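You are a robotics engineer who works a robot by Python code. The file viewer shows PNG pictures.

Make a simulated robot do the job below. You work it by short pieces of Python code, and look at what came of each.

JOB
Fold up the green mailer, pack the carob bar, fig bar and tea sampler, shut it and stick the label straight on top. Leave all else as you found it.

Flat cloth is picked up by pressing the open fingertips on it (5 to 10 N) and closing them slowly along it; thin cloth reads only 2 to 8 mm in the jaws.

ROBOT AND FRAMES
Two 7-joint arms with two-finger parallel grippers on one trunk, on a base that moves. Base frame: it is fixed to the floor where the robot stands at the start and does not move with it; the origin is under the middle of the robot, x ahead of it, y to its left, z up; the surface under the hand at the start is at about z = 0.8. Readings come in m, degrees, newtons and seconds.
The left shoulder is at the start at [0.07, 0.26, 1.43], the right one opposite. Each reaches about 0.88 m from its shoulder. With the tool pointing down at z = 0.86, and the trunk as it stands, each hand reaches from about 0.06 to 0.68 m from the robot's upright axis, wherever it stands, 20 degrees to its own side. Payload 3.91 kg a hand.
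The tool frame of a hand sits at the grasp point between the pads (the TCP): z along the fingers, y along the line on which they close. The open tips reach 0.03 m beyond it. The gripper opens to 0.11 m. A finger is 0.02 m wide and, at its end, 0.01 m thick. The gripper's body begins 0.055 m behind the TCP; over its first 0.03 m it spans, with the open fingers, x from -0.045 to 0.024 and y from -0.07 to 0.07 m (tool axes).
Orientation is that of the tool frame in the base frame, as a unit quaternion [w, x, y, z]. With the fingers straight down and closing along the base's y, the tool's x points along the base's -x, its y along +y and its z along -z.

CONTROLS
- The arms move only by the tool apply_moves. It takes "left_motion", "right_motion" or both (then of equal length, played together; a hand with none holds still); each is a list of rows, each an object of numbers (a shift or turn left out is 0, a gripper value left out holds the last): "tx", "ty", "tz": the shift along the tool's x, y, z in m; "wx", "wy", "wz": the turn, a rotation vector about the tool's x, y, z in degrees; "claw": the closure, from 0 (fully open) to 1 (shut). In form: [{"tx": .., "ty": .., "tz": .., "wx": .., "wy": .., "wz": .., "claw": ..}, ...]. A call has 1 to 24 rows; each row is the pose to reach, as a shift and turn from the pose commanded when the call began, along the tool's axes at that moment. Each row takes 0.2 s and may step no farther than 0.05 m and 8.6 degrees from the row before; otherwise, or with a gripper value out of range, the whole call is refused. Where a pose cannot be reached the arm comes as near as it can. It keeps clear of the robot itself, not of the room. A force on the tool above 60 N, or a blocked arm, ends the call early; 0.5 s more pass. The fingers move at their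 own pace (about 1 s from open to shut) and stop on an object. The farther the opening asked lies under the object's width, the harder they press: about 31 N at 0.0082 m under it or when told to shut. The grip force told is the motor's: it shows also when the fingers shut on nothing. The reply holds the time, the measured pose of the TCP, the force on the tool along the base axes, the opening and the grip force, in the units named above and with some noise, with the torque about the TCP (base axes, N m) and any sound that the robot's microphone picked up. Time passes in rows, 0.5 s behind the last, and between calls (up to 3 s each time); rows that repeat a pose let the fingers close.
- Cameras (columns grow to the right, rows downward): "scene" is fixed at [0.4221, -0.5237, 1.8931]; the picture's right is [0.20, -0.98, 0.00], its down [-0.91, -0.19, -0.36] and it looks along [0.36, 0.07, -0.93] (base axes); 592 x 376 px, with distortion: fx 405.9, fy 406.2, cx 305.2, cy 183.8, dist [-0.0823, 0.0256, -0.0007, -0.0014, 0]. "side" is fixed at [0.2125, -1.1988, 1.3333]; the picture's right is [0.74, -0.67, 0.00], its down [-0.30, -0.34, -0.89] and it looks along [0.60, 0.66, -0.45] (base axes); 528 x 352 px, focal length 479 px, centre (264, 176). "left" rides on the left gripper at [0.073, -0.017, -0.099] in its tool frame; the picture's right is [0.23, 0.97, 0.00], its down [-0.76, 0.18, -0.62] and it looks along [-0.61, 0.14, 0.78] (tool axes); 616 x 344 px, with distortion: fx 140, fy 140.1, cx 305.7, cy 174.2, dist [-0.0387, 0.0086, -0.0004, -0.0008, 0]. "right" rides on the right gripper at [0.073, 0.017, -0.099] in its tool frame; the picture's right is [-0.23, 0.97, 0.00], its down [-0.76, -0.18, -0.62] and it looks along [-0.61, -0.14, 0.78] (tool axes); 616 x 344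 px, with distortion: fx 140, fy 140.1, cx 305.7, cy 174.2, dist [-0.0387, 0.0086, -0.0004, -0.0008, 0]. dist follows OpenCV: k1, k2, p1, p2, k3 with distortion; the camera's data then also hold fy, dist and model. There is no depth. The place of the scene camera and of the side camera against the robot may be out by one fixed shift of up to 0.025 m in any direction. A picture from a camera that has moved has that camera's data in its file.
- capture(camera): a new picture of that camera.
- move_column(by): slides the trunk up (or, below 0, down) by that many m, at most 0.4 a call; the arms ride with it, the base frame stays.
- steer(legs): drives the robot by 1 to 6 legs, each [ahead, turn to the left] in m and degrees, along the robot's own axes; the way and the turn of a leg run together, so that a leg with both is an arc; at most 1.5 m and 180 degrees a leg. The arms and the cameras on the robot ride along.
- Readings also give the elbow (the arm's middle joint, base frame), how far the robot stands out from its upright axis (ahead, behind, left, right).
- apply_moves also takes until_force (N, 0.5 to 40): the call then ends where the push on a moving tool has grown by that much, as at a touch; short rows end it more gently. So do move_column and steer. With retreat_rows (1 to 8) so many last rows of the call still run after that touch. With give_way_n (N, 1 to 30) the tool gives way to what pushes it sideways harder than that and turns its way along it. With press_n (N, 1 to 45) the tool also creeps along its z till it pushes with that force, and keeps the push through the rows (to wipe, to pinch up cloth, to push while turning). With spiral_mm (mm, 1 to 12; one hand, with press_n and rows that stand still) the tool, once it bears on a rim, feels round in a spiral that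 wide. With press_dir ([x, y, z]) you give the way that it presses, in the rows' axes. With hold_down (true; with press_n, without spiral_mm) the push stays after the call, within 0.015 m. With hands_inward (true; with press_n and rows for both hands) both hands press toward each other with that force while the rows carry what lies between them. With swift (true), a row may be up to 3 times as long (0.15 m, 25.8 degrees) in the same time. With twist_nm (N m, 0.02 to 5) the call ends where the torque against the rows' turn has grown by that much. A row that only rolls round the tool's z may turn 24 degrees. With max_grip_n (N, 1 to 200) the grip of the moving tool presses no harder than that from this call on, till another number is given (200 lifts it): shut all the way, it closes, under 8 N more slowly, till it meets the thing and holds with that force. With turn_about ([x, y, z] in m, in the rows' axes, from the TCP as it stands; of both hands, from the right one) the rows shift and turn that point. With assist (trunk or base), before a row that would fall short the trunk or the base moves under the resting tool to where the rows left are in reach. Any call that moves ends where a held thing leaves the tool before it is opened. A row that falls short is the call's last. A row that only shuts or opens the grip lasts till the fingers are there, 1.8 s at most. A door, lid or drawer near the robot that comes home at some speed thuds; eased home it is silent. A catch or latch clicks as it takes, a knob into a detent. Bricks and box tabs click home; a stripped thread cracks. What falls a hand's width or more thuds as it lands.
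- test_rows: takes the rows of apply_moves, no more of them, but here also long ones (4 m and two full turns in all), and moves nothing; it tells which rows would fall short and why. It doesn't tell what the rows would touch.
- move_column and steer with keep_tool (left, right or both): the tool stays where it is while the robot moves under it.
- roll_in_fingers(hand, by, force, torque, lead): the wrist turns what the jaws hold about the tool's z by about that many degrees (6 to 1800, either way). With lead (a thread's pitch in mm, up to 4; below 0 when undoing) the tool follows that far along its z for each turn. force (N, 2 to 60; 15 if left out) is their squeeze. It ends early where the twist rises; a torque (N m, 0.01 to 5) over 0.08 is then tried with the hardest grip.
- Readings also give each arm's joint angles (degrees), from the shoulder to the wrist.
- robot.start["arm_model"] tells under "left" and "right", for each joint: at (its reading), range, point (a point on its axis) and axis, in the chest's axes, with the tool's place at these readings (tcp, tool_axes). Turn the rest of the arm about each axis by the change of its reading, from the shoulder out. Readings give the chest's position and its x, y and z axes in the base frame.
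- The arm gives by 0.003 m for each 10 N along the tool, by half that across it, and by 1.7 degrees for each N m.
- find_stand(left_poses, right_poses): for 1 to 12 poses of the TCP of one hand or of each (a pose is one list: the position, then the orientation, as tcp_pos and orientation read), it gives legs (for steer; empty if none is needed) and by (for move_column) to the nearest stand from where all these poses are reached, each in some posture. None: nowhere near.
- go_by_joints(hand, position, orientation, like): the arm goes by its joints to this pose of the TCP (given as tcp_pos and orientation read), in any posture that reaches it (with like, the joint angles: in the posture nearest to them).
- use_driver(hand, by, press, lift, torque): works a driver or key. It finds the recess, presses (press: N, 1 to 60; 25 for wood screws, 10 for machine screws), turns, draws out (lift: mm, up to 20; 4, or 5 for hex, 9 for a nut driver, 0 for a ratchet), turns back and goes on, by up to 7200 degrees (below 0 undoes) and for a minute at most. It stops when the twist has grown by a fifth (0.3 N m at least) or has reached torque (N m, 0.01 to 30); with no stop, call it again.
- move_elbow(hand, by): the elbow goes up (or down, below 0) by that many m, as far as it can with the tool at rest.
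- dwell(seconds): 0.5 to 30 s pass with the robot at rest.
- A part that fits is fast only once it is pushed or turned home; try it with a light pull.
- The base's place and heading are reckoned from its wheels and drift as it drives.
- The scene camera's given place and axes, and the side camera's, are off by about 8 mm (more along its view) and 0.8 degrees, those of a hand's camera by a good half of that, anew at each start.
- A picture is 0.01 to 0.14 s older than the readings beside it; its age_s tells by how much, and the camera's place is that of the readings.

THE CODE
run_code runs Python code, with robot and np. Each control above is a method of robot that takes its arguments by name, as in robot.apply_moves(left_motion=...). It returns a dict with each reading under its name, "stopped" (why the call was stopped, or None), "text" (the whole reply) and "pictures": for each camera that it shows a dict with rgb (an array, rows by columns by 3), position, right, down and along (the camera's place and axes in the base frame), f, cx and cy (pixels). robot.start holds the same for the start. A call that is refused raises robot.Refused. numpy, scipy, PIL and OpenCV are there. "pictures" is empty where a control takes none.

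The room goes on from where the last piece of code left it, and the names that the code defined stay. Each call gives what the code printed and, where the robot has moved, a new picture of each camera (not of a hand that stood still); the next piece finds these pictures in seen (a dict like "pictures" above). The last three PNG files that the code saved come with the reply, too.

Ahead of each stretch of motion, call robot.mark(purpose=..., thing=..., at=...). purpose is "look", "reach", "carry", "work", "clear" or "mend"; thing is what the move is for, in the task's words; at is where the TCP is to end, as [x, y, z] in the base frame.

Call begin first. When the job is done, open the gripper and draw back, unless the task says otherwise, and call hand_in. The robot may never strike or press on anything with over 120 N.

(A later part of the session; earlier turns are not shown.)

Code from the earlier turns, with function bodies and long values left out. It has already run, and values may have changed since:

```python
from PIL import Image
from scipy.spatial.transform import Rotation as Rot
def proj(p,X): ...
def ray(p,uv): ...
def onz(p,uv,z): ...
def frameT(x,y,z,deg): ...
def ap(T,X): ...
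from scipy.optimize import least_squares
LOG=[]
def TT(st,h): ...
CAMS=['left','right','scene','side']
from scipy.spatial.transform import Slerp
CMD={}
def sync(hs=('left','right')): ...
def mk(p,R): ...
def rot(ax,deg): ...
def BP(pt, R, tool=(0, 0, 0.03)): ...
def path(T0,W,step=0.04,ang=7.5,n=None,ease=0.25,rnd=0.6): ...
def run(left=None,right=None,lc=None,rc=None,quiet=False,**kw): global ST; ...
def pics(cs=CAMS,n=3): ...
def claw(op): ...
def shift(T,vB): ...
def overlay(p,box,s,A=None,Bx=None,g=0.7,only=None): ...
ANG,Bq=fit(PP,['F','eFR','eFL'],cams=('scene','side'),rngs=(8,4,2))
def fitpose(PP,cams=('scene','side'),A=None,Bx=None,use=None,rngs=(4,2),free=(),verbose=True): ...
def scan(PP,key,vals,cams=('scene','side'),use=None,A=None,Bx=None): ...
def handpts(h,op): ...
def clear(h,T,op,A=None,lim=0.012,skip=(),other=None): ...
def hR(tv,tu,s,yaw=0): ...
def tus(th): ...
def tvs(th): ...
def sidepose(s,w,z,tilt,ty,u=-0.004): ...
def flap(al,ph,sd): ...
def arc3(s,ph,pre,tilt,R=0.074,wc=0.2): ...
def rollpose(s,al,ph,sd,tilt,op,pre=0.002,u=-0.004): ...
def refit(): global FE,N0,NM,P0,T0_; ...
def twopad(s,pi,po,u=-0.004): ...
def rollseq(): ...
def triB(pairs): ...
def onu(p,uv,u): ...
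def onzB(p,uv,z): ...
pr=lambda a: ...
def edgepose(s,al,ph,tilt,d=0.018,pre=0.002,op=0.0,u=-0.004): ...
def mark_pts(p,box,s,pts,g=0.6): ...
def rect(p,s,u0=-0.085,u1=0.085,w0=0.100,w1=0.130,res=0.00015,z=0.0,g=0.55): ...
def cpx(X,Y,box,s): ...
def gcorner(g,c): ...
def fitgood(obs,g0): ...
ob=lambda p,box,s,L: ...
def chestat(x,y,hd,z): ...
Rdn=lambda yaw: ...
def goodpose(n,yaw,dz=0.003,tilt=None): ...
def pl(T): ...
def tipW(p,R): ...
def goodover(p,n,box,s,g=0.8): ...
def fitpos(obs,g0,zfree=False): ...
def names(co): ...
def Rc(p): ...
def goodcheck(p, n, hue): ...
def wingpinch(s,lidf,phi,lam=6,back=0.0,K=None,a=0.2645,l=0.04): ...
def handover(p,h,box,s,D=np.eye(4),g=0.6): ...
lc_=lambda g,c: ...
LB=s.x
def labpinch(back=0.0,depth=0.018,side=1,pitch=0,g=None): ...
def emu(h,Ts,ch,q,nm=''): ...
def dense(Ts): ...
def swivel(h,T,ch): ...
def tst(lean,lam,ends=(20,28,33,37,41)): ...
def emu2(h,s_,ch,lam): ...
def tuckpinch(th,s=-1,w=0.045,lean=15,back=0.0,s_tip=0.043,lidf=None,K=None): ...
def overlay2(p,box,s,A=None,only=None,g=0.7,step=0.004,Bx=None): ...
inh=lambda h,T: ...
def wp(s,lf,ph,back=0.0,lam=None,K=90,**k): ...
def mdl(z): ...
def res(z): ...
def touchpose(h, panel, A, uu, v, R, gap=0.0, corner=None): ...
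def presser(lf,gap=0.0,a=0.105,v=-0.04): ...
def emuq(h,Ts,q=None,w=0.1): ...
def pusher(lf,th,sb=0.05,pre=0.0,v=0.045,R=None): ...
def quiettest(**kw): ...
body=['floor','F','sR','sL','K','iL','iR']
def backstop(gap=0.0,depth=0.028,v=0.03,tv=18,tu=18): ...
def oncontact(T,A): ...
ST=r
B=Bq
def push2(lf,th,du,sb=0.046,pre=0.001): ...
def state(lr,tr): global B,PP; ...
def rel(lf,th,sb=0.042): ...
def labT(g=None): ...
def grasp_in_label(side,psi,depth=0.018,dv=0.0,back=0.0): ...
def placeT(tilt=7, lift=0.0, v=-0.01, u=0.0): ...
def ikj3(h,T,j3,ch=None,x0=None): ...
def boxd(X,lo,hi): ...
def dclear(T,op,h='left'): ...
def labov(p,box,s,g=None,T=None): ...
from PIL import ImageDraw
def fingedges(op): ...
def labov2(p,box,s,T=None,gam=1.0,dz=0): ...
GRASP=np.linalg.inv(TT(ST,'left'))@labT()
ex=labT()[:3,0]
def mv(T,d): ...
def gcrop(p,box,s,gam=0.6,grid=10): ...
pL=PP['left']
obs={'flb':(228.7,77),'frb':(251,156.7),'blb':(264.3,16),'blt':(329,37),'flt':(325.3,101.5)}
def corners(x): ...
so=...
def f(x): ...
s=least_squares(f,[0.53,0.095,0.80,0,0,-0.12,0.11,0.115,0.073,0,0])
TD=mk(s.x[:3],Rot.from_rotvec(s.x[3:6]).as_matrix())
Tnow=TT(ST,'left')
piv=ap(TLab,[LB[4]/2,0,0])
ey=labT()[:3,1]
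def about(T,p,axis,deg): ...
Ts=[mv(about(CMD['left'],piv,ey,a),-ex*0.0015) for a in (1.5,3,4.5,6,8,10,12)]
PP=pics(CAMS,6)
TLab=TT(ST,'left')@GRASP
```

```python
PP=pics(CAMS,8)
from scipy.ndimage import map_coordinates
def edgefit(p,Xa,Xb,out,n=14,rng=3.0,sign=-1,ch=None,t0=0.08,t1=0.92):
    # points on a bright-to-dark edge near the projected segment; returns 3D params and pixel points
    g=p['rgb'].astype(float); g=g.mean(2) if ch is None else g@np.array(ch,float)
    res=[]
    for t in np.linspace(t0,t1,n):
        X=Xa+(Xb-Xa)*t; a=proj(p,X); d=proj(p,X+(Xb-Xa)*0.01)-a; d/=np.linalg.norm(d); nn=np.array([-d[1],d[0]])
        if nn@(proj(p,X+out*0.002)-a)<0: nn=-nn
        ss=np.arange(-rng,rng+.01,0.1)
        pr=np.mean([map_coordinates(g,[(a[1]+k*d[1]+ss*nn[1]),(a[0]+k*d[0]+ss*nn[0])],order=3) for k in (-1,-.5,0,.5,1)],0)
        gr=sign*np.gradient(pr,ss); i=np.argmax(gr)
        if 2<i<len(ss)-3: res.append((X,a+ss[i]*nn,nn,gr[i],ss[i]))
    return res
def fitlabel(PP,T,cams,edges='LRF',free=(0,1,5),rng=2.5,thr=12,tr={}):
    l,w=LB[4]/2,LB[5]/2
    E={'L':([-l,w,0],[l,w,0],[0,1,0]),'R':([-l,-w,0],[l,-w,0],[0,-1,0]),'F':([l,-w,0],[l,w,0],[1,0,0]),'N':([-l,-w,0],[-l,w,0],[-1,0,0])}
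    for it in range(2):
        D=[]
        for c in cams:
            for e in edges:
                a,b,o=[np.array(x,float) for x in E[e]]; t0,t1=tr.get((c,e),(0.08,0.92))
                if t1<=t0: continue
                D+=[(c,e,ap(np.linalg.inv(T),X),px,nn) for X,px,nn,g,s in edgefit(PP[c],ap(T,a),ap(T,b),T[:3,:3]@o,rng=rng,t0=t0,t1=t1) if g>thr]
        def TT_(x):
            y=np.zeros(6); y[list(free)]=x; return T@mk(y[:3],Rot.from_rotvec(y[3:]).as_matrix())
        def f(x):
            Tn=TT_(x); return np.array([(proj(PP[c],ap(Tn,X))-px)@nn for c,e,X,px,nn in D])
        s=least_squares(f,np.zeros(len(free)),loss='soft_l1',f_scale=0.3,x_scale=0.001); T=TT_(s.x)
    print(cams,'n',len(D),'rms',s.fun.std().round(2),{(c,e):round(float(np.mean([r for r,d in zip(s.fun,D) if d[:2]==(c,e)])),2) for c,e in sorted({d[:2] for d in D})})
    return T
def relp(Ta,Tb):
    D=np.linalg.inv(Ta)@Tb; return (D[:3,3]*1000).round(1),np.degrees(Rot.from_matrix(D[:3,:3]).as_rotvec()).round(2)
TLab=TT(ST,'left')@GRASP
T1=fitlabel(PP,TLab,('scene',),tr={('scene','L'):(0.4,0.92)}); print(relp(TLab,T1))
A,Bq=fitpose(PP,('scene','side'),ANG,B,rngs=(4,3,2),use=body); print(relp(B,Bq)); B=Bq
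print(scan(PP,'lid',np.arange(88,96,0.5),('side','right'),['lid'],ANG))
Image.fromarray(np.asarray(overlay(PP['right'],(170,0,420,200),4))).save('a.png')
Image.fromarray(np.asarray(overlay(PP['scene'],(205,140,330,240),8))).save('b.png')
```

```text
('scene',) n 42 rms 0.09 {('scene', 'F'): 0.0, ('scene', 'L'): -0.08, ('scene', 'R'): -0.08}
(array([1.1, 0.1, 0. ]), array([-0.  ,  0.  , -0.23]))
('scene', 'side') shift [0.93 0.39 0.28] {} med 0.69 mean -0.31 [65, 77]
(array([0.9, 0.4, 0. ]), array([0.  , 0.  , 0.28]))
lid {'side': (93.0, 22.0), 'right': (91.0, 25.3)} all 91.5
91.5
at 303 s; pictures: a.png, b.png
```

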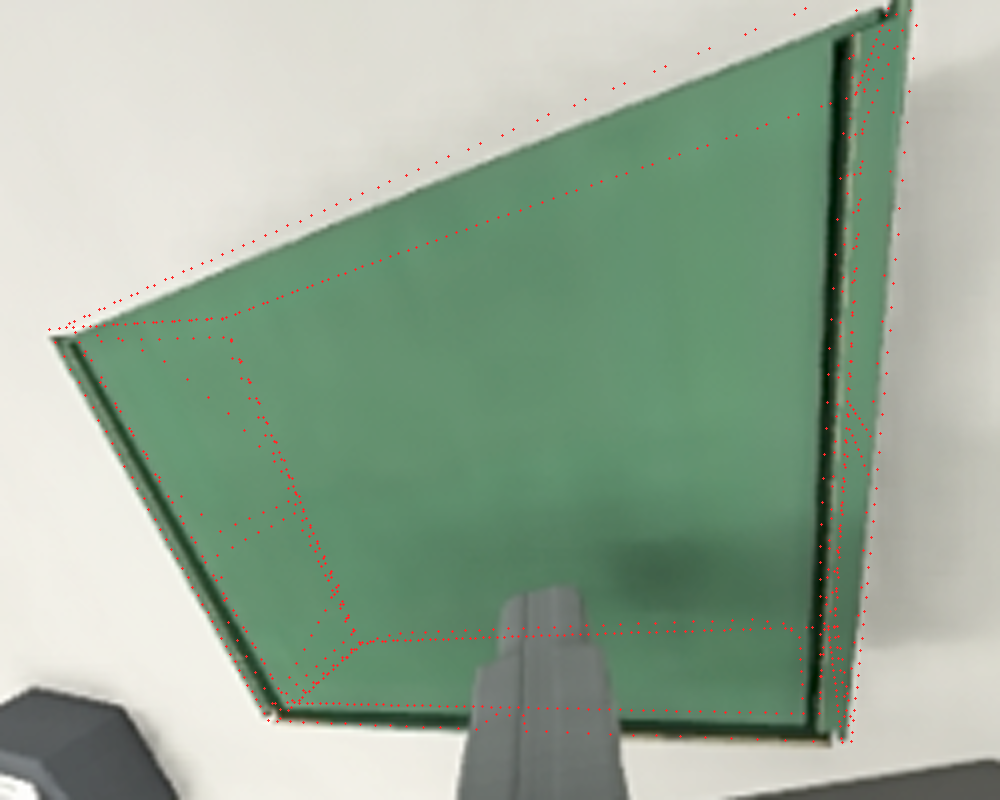

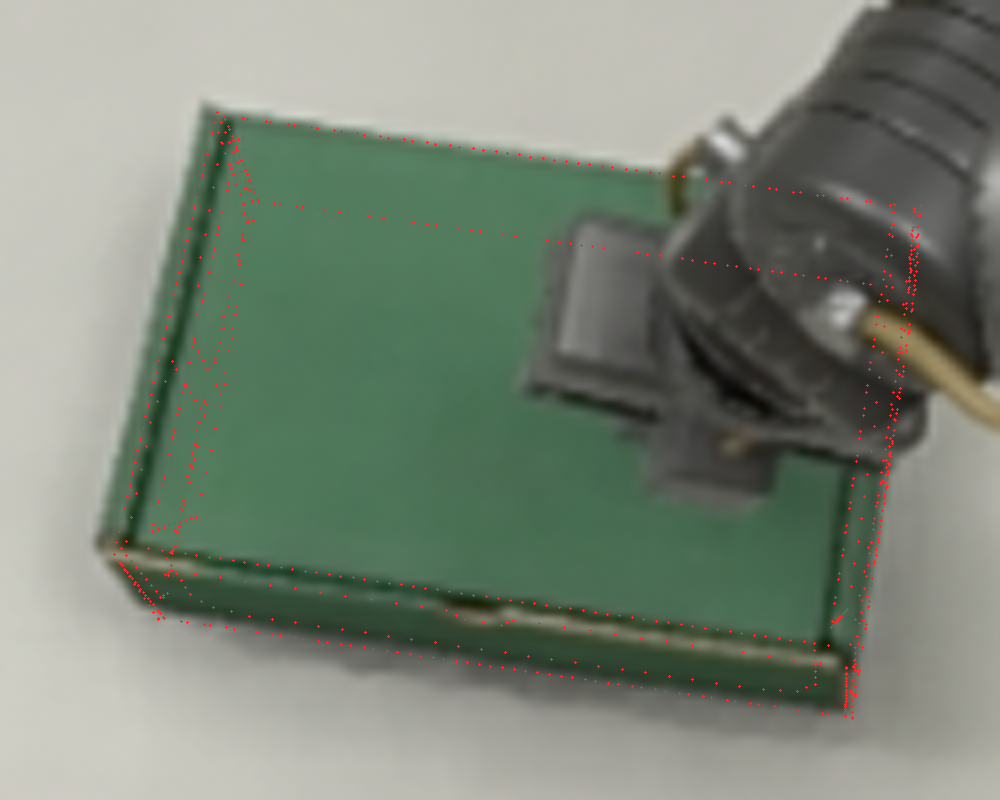

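```python
GRASP=np.linalg.inv(TT(ST,'left'))@T1
ANG['lid']=92.2
def boxline(p,a,b,o,sign,z=None,rng=3,t=(0.05,0.95),ch=(1,0,1)):
    a,b,o=[np.array(x,float) for x in (a,b,o)]
    R=edgefit(p,ap(B,a),ap(B,b),B[:3,:3]@o,n=30,rng=rng,sign=sign,ch=ch,t0=t[0],t1=t[1])
    P=np.array([ap(np.linalg.inv(B),np.ravel(onz(p,px,B[2,3]+a[2]))) for X,px,nn,g,s in R])
    k=int(abs(o[1])>0.5); c=np.polyfit(P[:,1-k],P[:,k],1); res=P[:,k]-np.polyval(c,P[:,1-k])
    return 'n %d off %.1f mm yaw %.2f rms %.2f'%(len(P),c[1]*1000,np.degrees(np.arctan(c[0]))*(1 if k else -1),res.std()*1000)
S=PP['scene']
print('back',boxline(S,[.081,.115,.075],[.081,-.035,.075],[1,0,0],1))
print('left',boxline(S,[-.078,.125,.075],[.078,.125,.075],[0,1,0],1))
print('front bottom',boxline(S,[-.081,.12,0],[-.081,-.12,0],[-1,0,0],1))
print('right cam back',boxline(PP['right'],[.079,.11,.075],[.079,-.11,.075],[1,0,0],1,rng=6))
print('right cam left',boxline(PP['right'],[-.075,.124,.075],[.075,.124,.075],[0,1,0],1,rng=5))
print('right cam right',boxline(PP['right'],[-.075,-.124,.075],[.075,-.124,.075],[0,-1,0],1,rng=6))
def lidz(u): return 0.0757-(0.0796-u)*np.tan(np.radians(ANG['lid']-90))
VL=-0.018; UL=0.002
def placeT(tilt=8,lift=0.0,v=None,u=None):
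    v=VL if v is None else v; u=UL if u is None else u
    R=rot([0,1,0],tilt); far=np.array([u+LB[4]/2,v,lidz(u+LB[4]/2)+0.0003+lift])
    return B@mk(far-R@[LB[4]/2,0,0],R)
Gi=np.linalg.inv(GRASP)
Thov=shift(placeT(8,0.018)@Gi,[0,0.0,0]); T0=CMD['left']
sl=Slerp([0,1],Rot.from_matrix([T0[:3,:3],Thov[:3,:3]]))
Wl=[mk(T0[:3,3]+[-0.004,-0.035,0.024],sl(0.1).as_matrix()),mk([0.545,-0.10,0.93],sl(0.5).as_matrix()),mk(Thov[:3,3]+[-0.03,0.07,0.012],sl(0.9).as_matrix()),Thov]
PC=path(T0,Wl,step=0.036,rnd=1.5)
TDn=frameT(0.5312+0.0,0.0951,0.80,-6.5)
lab_pts=np.array([[a*LB[4]/2,b*LB[5]/2,0] for a in np.linspace(-1,1,9) for b in np.linspace(-1,1,7)])
for T,e in zip(PC,emuq('left',PC)):
    X=ap(np.linalg.inv(TDn)@T,np.vstack(list(handpts('left',0).values()))); XL=ap(T@GRASP,lab_pts)
    print(T[:3,3].round(3),'disp',round(boxd(X,[-.01,-.06,0],[.11,.06,.074]).min()*1000),round(boxd(ap(np.linalg.inv(TDn),XL),[-.01,-.06,0],[.11,.06,.074]).min()*1000),'box',round(boxd(ap(np.linalg.inv(B),XL),[-.083,-.126,0],[.083,.126,.077]).min()*1000),clear('left',T,0,lim=0.02),e[0])
print(quiettest(left=PC+[placeT(8,0)@Gi,shift(placeT(8,0)@Gi,[-0.05,0,0.01])]))
print('place',clear('left',placeT(8,0)@Gi,0.0,lim=0.02))
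for tv,tu in ((0,8),(0,14),(4,10)):
    Tr=BP([0.047,VL,0.125],hR(tv,tu,-1,180)); Ts=path(CMD['right'],[Tr])+[shift(Tr,[0,0,-0.048]),shift(Tr,[-0.045,0,-0.05]),shift(Tr,[-0.09,0,-0.052])]
    print(tv,tu,quiettest(right=Ts),emuq('right',Ts)[-4:])
```

```text
back n 30 off 80.0 mm yaw -0.27 rms 0.40
left n 30 off 127.4 mm yaw -0.63 rms 0.20
front bottom n 29 off -79.6 mm yaw 0.20 rms 3.29
right cam back n 29 off 76.1 mm yaw -0.12 rms 0.06
right cam left n 30 off 123.6 mm yaw 0.00 rms 0.20
right cam right n 30 off -120.3 mm yaw -0.23 rms 0.15
[0.491 0.111 0.906] disp 16 5 box 299 [] [3, 80, -82, 96, 55, 29, -20]
[0.491 0.09  0.917] disp 26 16 box 280 [] [3, 81, -82, 102, 54, 25, -24]
[0.498 0.058 0.923] disp 32 23 box 249 [] [4, 80, -82, 108, 51, 21, -30]
[0.506 0.025 0.927] disp 36 28 box 217 [] [5, 78, -82, 113, 49, 15, -35]
[ 0.516 -0.008  0.928] disp 45 33 box 184 [] [7, 75, -82, 117, 47, 10, -40]
[ 0.527 -0.042  0.928] disp 45 56 box 151 [] [8, 71, -82, 120, 46, 5, -44]
[ 0.539 -0.074  0.929] disp 40 84 box 118 [] [9, 67, -81, 122, 45, 0, -48]
[ 0.554 -0.106  0.929] disp 35 113 box 87 [] [11, 62, -81, 123, 44, -5, -52]
[ 0.571 -0.136  0.929] disp 47 141 box 59 [] [13, 56, -80, 122, 44, -10, -54]
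[ 0.591 -0.165  0.928] disp 68 169 box 36 [] [15, 51, -80, 121, 43, -14, -56]
[ 0.611 -0.194  0.927] disp 91 197 box 28 [] [17, 46, -79, 119, 42, -17, -58]
[ 0.631 -0.222  0.926] disp 116 225 box 28 [] [19, 40, -79, 116, 42, -20, -59]
[ 0.651 -0.251  0.925] disp 142 254 box 28 [] [21, 35, -78, 112, 41, -22, -60]
[ 0.67  -0.28   0.924] disp 168 285 box 27 [] [22, 30, -78, 108, 41, -24, -61]
[ 0.687 -0.311  0.921] disp 196 317 box 24 [] [24, 25, -78, 104, 41, -25, -61]
[ 0.703 -0.341  0.917] disp 226 349 box 21 [] [25, 19, -78, 98, 41, -25, -61]
[ 0.712 -0.363  0.913] disp 247 372 box 17 [] [26, 15, -78, 94, 41, -24, -62]
[ 0.716 -0.371  0.912] disp 255 380 box 16 [] [26, 14, -78, 92, 41, -24, -62]
every row is in reach
place [('f+', 'lid', 16), ('f-', 'F', 7), ('f-', 'lid', 6), ('f-', 'tuck', 11)]
0 8 every row is in reach [([89, -7, -112, 47, -68, 7, -33], np.float64(0.2)), ([84, -9, -116, 40, -64, 8, -36], np.float64(0.1)), ([85, -2, -112, 61, -65, -2, -25], np.float64(0.2)), ([84, 1, -110, 75, -67, -8, -16], np.float64(0.1))]
0 14 every row is in reach [([89, -2, -109, 58, -66, -4, -28], np.float64(0.1)), ([84, -4, -112, 53, -62, -4, -31], np.float64(0.1)), ([84, 0, -110, 68, -64, -11, -21], np.float64(0.2)), ([84, 3, -109, 81, -67, -17, -12], np.float64(0.1))]
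4 10 every row is in reach [([88, -1, -109, 55, -65, 3, -32], np.float64(0.1)), ([84, -3, -111, 49, -61, 2, -34], np.float64(0.1)), ([84, 2, -109, 67, -62, -6, -25], np.float64(0.2)), ([83, 5, -108, 80, -64, -12, -17], np.float64(0.1))]
at 303 s; pictures: scene, side
```

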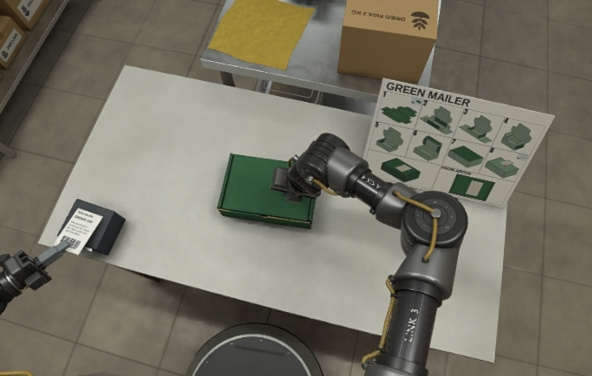

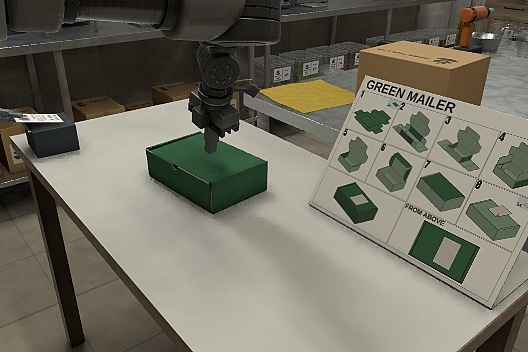

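```python
B=B@frameT(-0.0012,0.0012,0,-0.25)
Thov=placeT(8,0.018)@Gi; Wl[-1]=Thov
PC=path(CMD['left'],Wl,step=0.036,rnd=1.5)
RQ=hR(0,11,-1,180)
Trh=BP([0.056,VL,0.122],RQ)
PRr=path(CMD['right'],[BP([0.02,-0.032,0.118],hR(9,8,-1,180)),Trh],n=11)
PRr=[CMD['right']]*2+PRr
print(quiettest(left=PC,right=PRr+[PRr[-1]]*(len(PC)-len(PRr))),clear('right',Trh,0.036,other=('left',Thov,0.0)))
robot.mark(purpose='carry',thing='label',at=[float(x) for x in Thov[:3,3]])
r=run(left=PC,right=PRr,rc=[float(claw(o)) for o in np.interp(np.arange(13),[2,10],[0,0.036])])
PP=pics(CAMS,8)
TLab=TT(ST,'left')@GRASP
labov2(PP['right'],(170,20,440,220),4,T=TLab).save('a.png')
labov2(PP['scene'],(205,135,330,255),8,T=TLab).save('b.png')
labov2(PP['side'],(110,90,290,225),6,T=TLab,gam=0.8).save('c.png')
```

```text
every row is in reach []
t 307.3 stopped: None ["left joints allow a turn about the tool's z of: [140.0, -220.0]", "right joints allow a turn about the tool's z of: [360.0, -160.0]"]
  left tipB [-34.2 -22.1 117.5] F_B [ 0.8 -0.3 -0.1] Tq [-0.04, 0.03, -0.02] op 0.0 g 28.7 err [ 3.1 -2.8 10.4] 1.5 q [ 26  14 -77  93  41 -23 -62]
  right tipB [ 58.2 -21.  122.8] F_B [ 0.   0.5 -0.3] Tq [0.01, 0.01, 0.03] op 0.0357 g 0.0 err [ 2.2 -3.   0.8] 0.5 q [  88   -6 -111   48  -67    3  -33]
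at 307 s; pictures: scene, right, left, side, a.png, b.png, c.png
```

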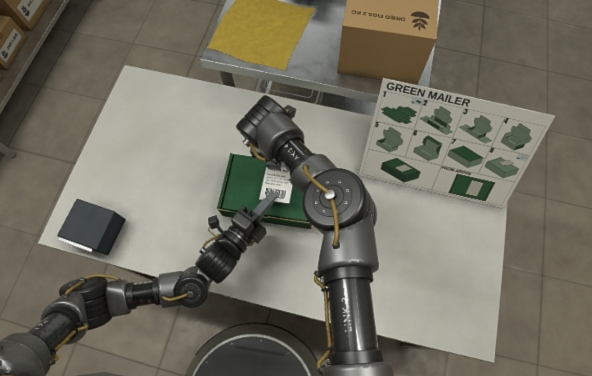

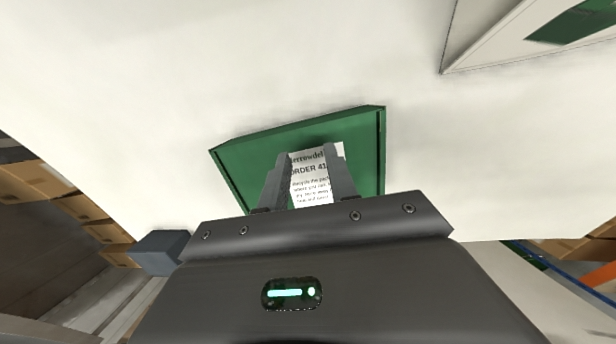

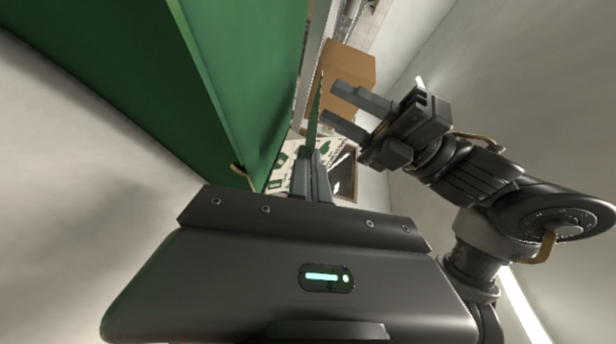

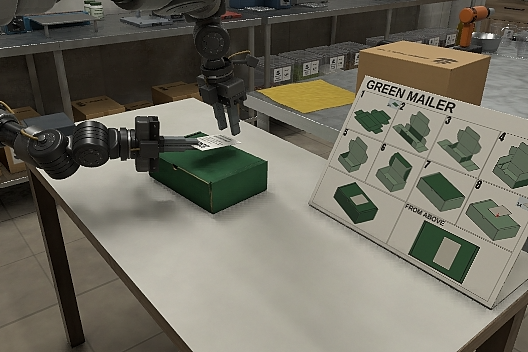

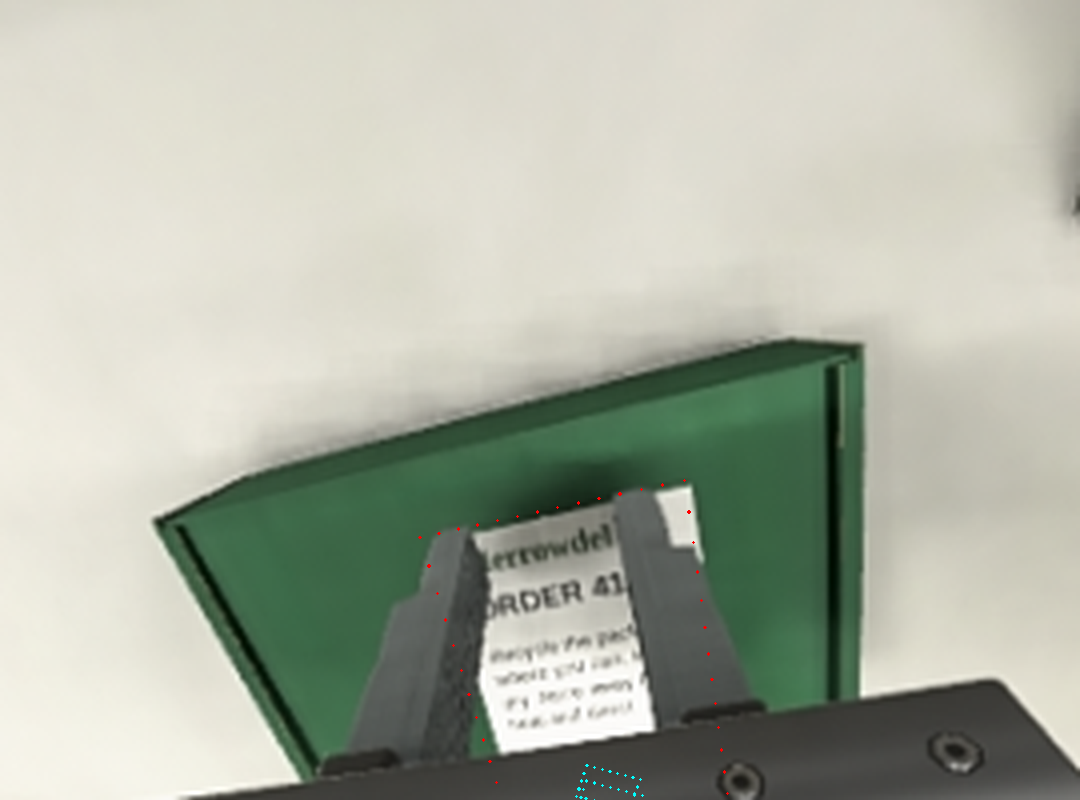

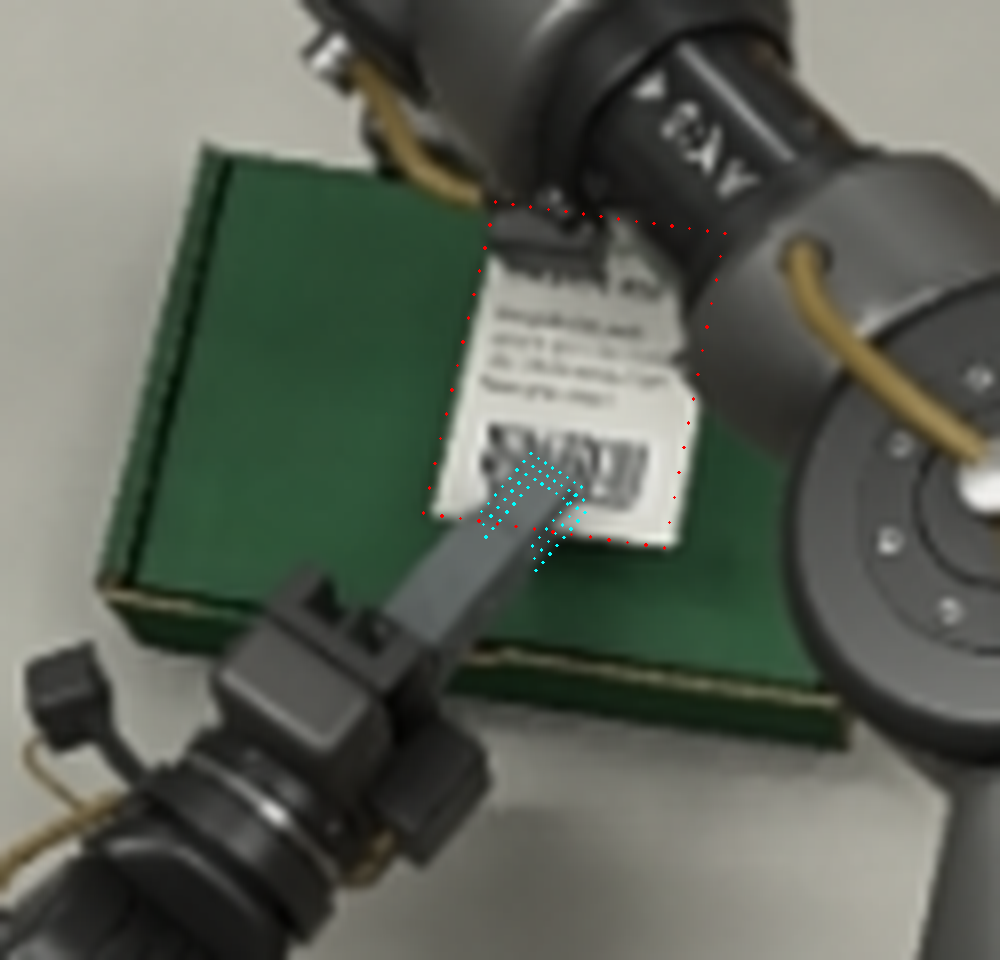

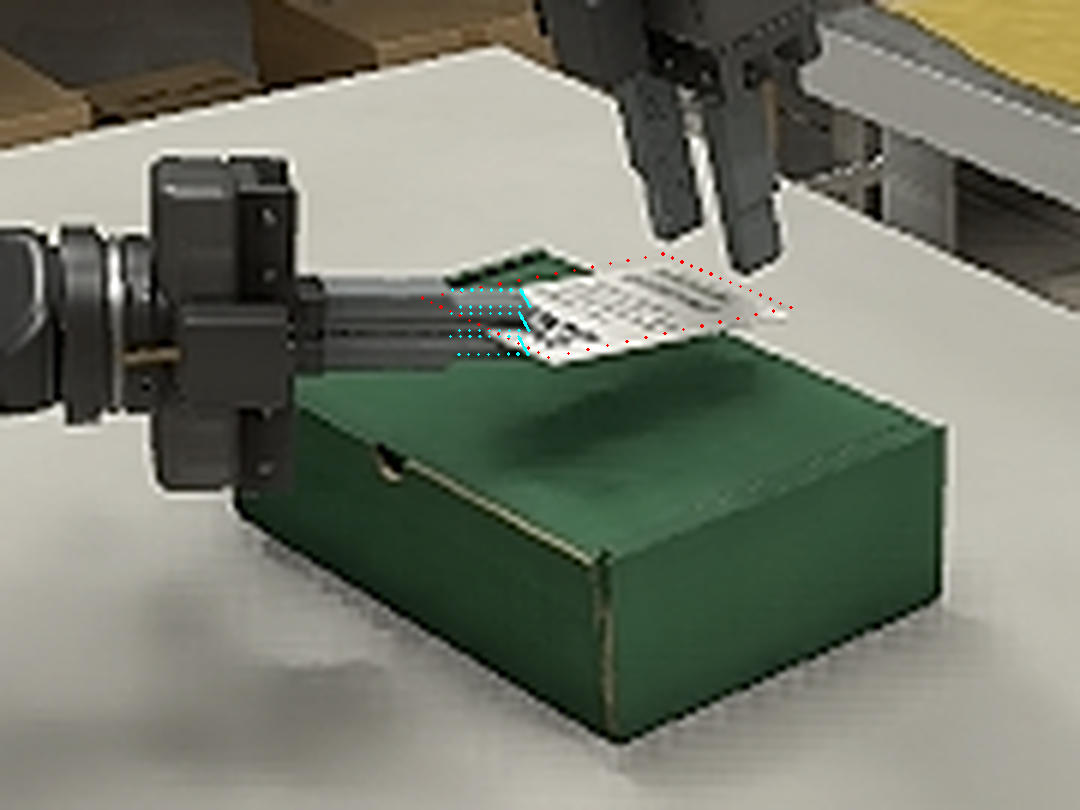

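```python
sync()
print(GRASP.round(4))
# label lies in the pad plane
z=np.array([0,1.,0]); x=GRASP[:3,0].copy(); x[1]=0; x/=np.linalg.norm(x); p=GRASP[:3,3].copy(); p[1]=0
G0=mk(p,np.c_[x,np.cross(z,x),z]); TLab=TT(ST,'left')@G0
print('from hand',relp(B,TLab))
Ts_=fitlabel(PP,TLab,('scene',),edges='LRN',tr={('scene','L'):(0.04,0.75),('scene','R'):(0.04,0.42),('scene','N'):(0.05,0.35)}); print(relp(B,Ts_))
Tss=fitlabel(PP,TLab,('scene','side'),edges='LRN',free=(0,1,2,5),tr={('scene','L'):(0.04,0.75),('scene','R'):(0.04,0.42),('scene','N'):(0.05,0.35),('side','L'):(0.45,0.65),('side','R'):(0.05,0.65),('side','N'):(0.05,0.3)}); print(relp(B,Tss))
def lline(p,T,e,t,rng=3):
    l,w=LB[4]/2,LB[5]/2
    E={'L':([-l,w,0],[l,w,0],[0,1,0]),'R':([-l,-w,0],[l,-w,0],[0,-1,0]),'F':([l,-w,0],[l,w,0],[1,0,0]),'N':([-l,-w,0],[-l,w,0],[-1,0,0])}
    a,b,o=[np.array(x,float) for x in E[e]]; P=[]
    for tt in t:
        for X,px,nn,g,s in edgefit(p,ap(T,a),ap(T,b),T[:3,:3]@o,n=12,rng=rng,t0=tt[0],t1=tt[1]):
            d=np.ravel(ray(p,px)); c=p['position']; P.append(ap(np.linalg.inv(B),c+d*((T[:3,3]-c)@T[:3,2])/(d@T[:3,2])))
    P=np.array(P); k=int(abs(o[1])>0.5); c=np.polyfit(P[:,1-k],P[:,k],1); res=P[:,k]-np.polyval(c,P[:,1-k])
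    return 'n %d off %.1f mm yaw %.2f rms %.2f'%(len(P),np.polyval(c,P[:,1-k].mean())*1000,np.degrees(np.arctan(c[0]))*(1 if k else -1),res.std()*1000)
print('scene L',lline(PP['scene'],Tss,'L',[(0.04,0.4),(0.4,0.78)])); print('scene R',lline(PP['scene'],Tss,'R',[(0.04,0.42)]))
print('scene box left',boxline(PP['scene'],[-.078,.125,.075],[.078,.125,.075],[0,1,0],1))
print('rightcam F',lline(PP['right'],Tss,'F',[(0.03,0.09),(0.3,0.45),(0.62,0.75)],rng=4))
print('rightcam back',boxline(PP['right'],[.081,.10,.0],[.081,-.10,.0],[1,0,0],1,rng=5))
labov2(PP['right'],(200,90,400,220),6,T=Tss).save('a.png')
im=labov2(PP['left'],(230,0,400,200),5,T=TLab,gam=0.7); d=ImageDraw.Draw(im)
for x,y in (proj(PP['left'],ap(B,np.array([[u,v,lidz(u)] for u in (-0.074,0.0796) for v in np.linspace(-.11,.11,40)]+[[u,-.11,lidz(u)] for u in np.linspace(-.074,.0796,30)])))+0.5-[230,0])*5: d.ellipse([x-1.2,y-1.2,x+1.2,y+1.2],fill=(255,255,0))
im.save('b.png')
```

```text
[[ 0.4536  0.8912 -0.0061  0.0194]
 [ 0.0114  0.001   0.9999  0.0009]
 [ 0.8911 -0.4537 -0.0096  0.0653]
 [ 0.      0.      0.      1.    ]]
from hand (array([  5.7, -21. , 112.5]), array([-0.46,  7.24, -0.13]))
('scene',) n 42 rms 0.08 {('scene', 'L'): 0.03, ('scene', 'N'): -0.0, ('scene', 'R'): 0.03}
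(array([  6. , -23.3, 112.4]), array([-0.42,  7.24,  0.38]))
('scene', 'side') n 84 rms 0.16 {('scene', 'L'): 0.05, ('scene', 'N'): 0.12, ('scene', 'R'): -0.01, ('side', 'L'): -0.25, ('side', 'N'): -0.19, ('side', 'R'): -0.05}
(array([  6.2, -22.9, 110.7]), array([-0.41,  7.24,  0.63]))
scene L n 24 off 15.1 mm yaw 0.44 rms 0.20
scene R n 12 off -61.6 mm yaw 0.91 rms 0.19
scene box left n 30 off 126.2 mm yaw -0.36 rms 0.23
rightcam F n 36 off 59.8 mm yaw 0.41 rms 0.12
rightcam back n 30 off 81.5 mm yaw 0.19 rms 0.16
at 307 s; pictures: a.png, b.png
```

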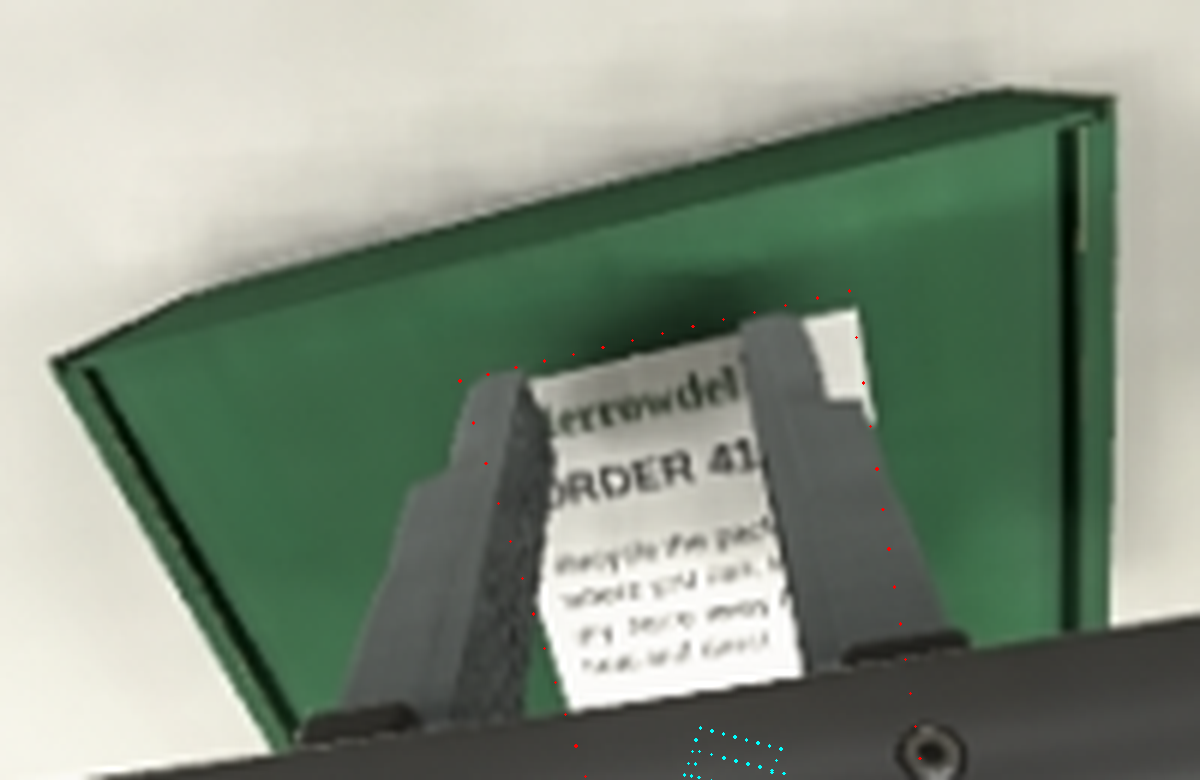

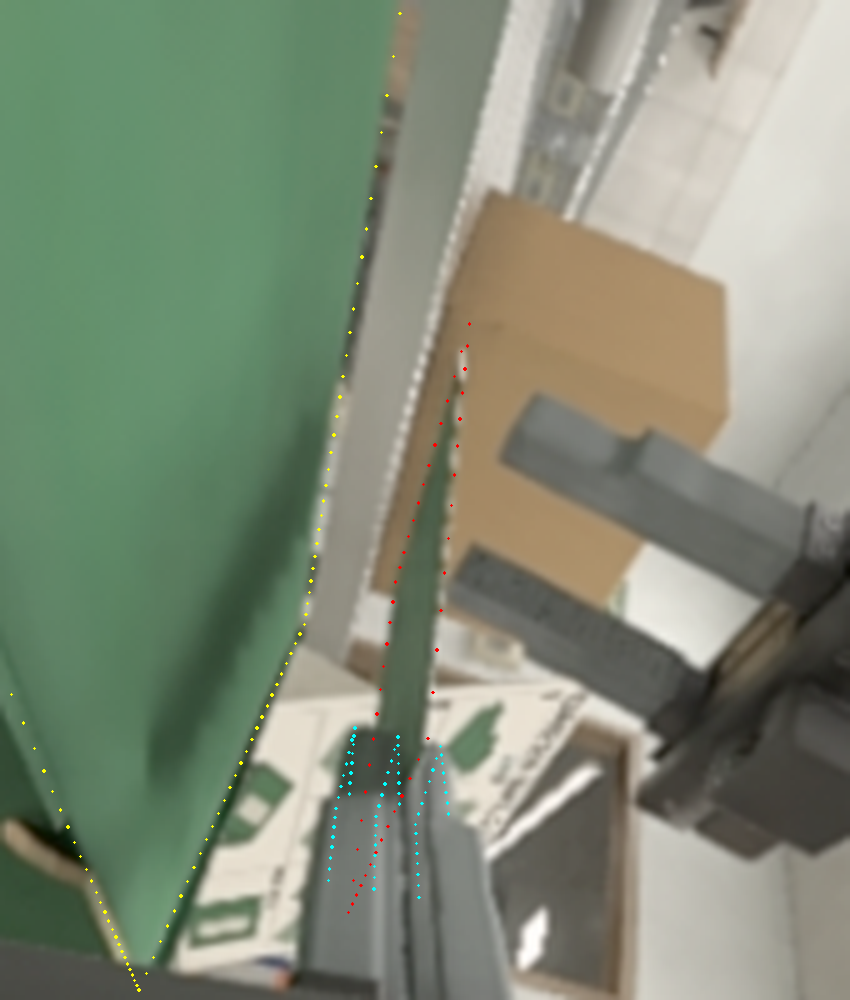

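```python
Test=B@mk([0.0048,-0.0232,0.1118],Rot.from_rotvec(np.radians([-0.4,7.24,0.42])).as_matrix())
GR2=np.linalg.inv(TT(ST,'left'))@Test; Gi2=np.linalg.inv(GR2)
VL=-0.0195; UL=0.002
Tpl=placeT(7.6,0.0002)@Gi2
print(relp(CMD['left'],Tpl),clear('left',Tpl,0.0,lim=0.02))
TsL=path(CMD['left'],[Tpl],n=7)
Trp=shift(CMD['right'],[-0.0005,0.0012,-0.0385])
TsR=path(CMD['right'],[Trp],n=7); TsR=[CMD['right']]+TsR
print(quiettest(left=TsL+[Tpl],right=TsR))
robot.mark(purpose='carry',thing='label',at=[float(x) for x in Tpl[:3,3]])
r=run(left=TsL,right=TsR)
PP=pics(CAMS,8)
TLab=TT(ST,'left')@GR2; print(relp(B,TLab))
Tss=fitlabel(PP,TLab,('scene','side'),edges='LRN',free=(0,1,2,5),tr={('scene','L'):(0.04,0.75),('scene','R'):(0.04,0.42),('scene','N'):(0.05,0.35),('side','L'):(0.45,0.65),('side','R'):(0.05,0.65),('side','N'):(0.05,0.3)}); print(relp(B,Tss))
print('rightcam F',lline(PP['right'],Tss,'F',[(0.03,0.09),(0.4,0.6)],rng=5))
labov2(PP['right'],(200,60,420,220),5,T=Tss).save('a.png')
gcrop(PP['left'],(230,20,400,200),5,0.7,0).save('b.png')
labov2(PP['side'],(110,90,290,225),6,T=Tss,gam=0.8).save('c.png')
```

```text
(array([  4.6, -28.3,  -0.7]), array([ 0.52, -0.39,  0.21])) [('f+', 'lid', 17), ('f-', 'F', 7), ('f-', 'lid', 6), ('f-', 'tuck', 11), ('body', 'F', 19)]
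every row is in reach
t 309.6 stopped: None ["left joints allow a turn about the tool's z of: [140.0, -220.0]", "right joints allow a turn about the tool's z of: [360.0, -160.0]"]
  left tipB [-36.9 -18.4  88.6] F_B [-0.1 -0.4  0. ] Tq [0.0, 0.01, -0.01] op 0.0 g 28.9 err [-0.4 -0.2 -0.4] 0.2 q [ 25  14 -78  89  40 -19 -60]
  right tipB [ 57.8 -20.4  84.4] F_B [ 0.3 -0.2  0.7] Tq [0.01, 0.02, -0.01] op 0.0357 g 0.1 err [ 0.  -0.6  0.1] 0.0 q [  84   -8 -113   42  -64    3  -35]
(array([  2.1, -19.9,  82.7]), array([ 0.09,  7.53, -0.12]))
('scene', 'side') n 82 rms 0.22 {('scene', 'L'): 0.01, ('scene', 'N'): 0.09, ('scene', 'R'): 0.06, ('side', 'L'): -0.21, ('side', 'N'): -0.13, ('side', 'R'): -0.08}
(array([  2.7, -18.6,  81.6]), array([0.13, 7.53, 0.43]))
rightcam F n 24 off 54.7 mm yaw 0.25 rms 0.08
at 310 s; pictures: scene, right, left, side, a.png, b.png, c.png
```

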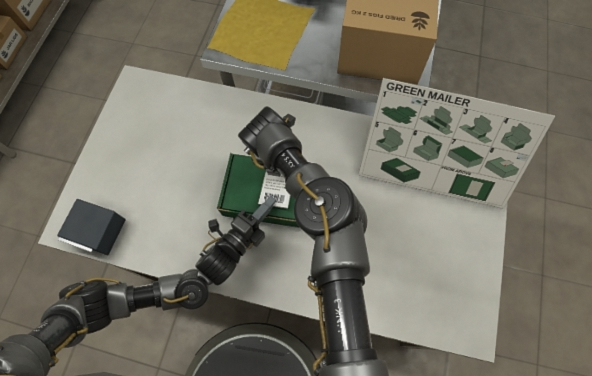

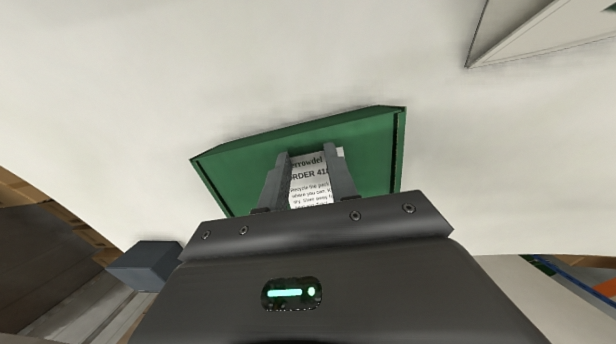

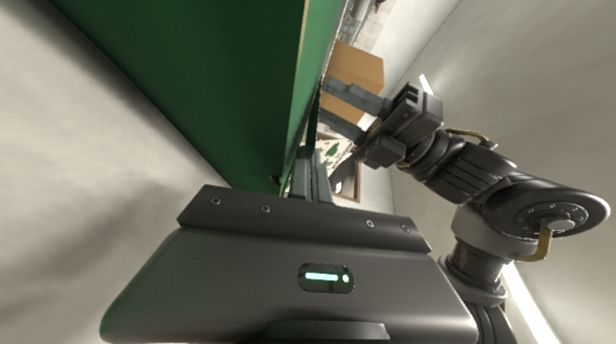

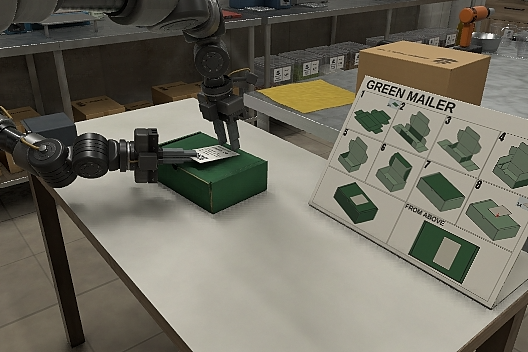

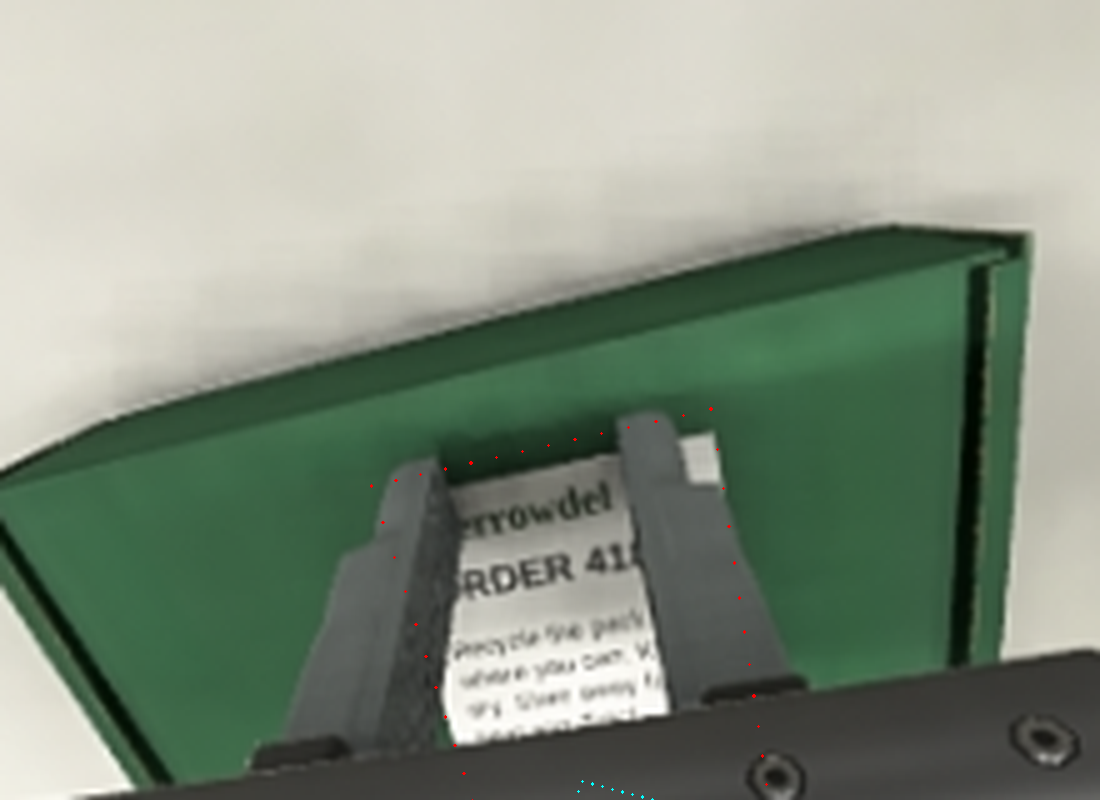

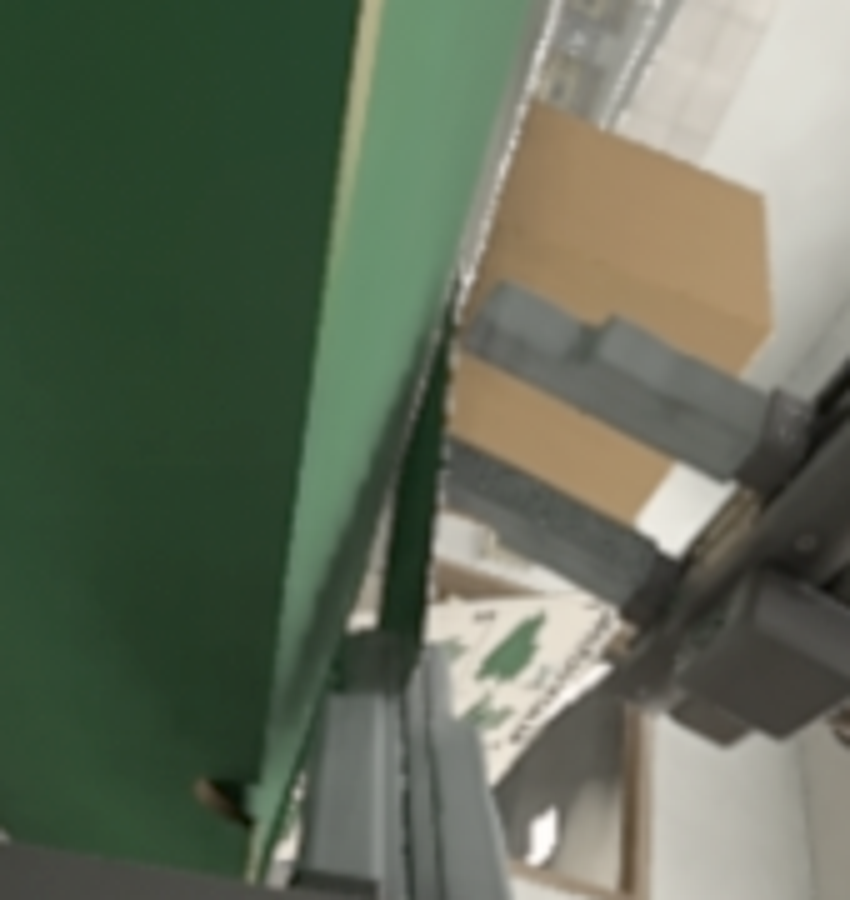

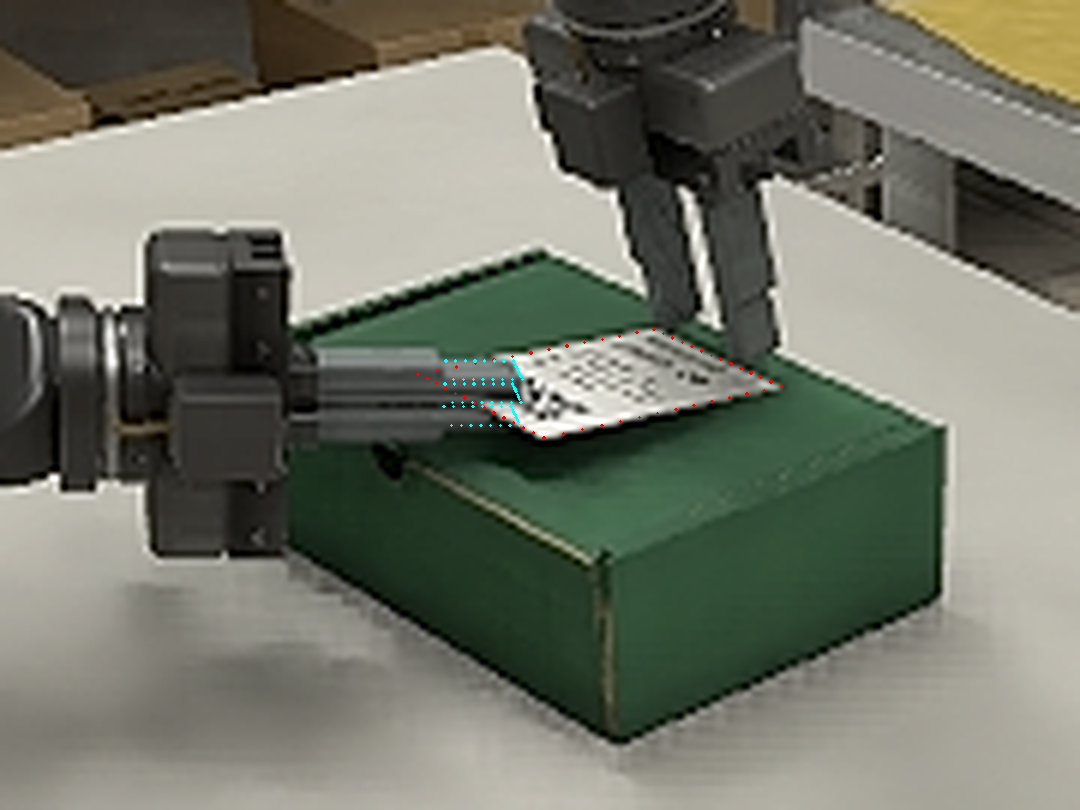

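```python
cen=ap(TT(ST,'left')@GR2,[0,0,0])
TL1=mv(about(CMD['left'],cen,[0,0,1],-0.25),[0,0,-0.0026])
TsL=path(CMD['left'],[TL1],n=2)
TsR=[shift(CMD['right'],[-0.002*min(1,k/2),0,-0.002*k]) for k in range(1,7)]
robot.mark(purpose='work',thing='label',at=[float(x) for x in TsR[3][:3,3]])
r=run(left=TsL,right=TsR,until_force=4.0)
PP=pics(CAMS,6)
TLab=TT(ST,'left')@GR2; print(relp(B,TLab))
labov2(PP['right'],(200,60,420,220),5,T=TLab).save('a.png')
gcrop(PP['left'],(230,20,400,200),5,0.7,0).save('b.png')
labov2(PP['side'],(110,90,290,225),6,T=TLab,gam=0.8).save('c.png')
```

```text
t 311.3 stopped: stopped in row 6 (right hand): the force on the tool changed by as much as was asked; the commanded pose now lies on the row's line, as far along as the tool got ["left joints allow a turn about the tool's z of: [140.0, -220.0]", "right joints allow a turn about the tool's z of: [360.0, -160.0]", "stopped in row 6 (right hand): the force on the tool changed by as much as was asked; the commanded pose now lies on the row's line, as far along as the tool got"]
  left tipB [-36.5 -18.1  85.6] F_B [-0.5  0.3  0.1] Tq [-0.04, -0.03, -0.02] op 0.0 g 28.6 err [0. 0. 0.] 0.0 q [ 25  14 -78  88  40 -18 -60]
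  right tipB [ 56.9 -18.4  78.2] F_B [0.  0.  0.4] Tq [0.0, 0.01, 0.01] op 0.0357 g 0.0 err [0. 0. 0.] 0.0 q [  83   -8 -113   42  -63    2  -35]
(array([  2.5, -19.5,  79.8]), array([ 0.1 ,  7.34, -0.03]))
at 311 s; pictures: scene, right, side, a.png, b.png, c.png
```

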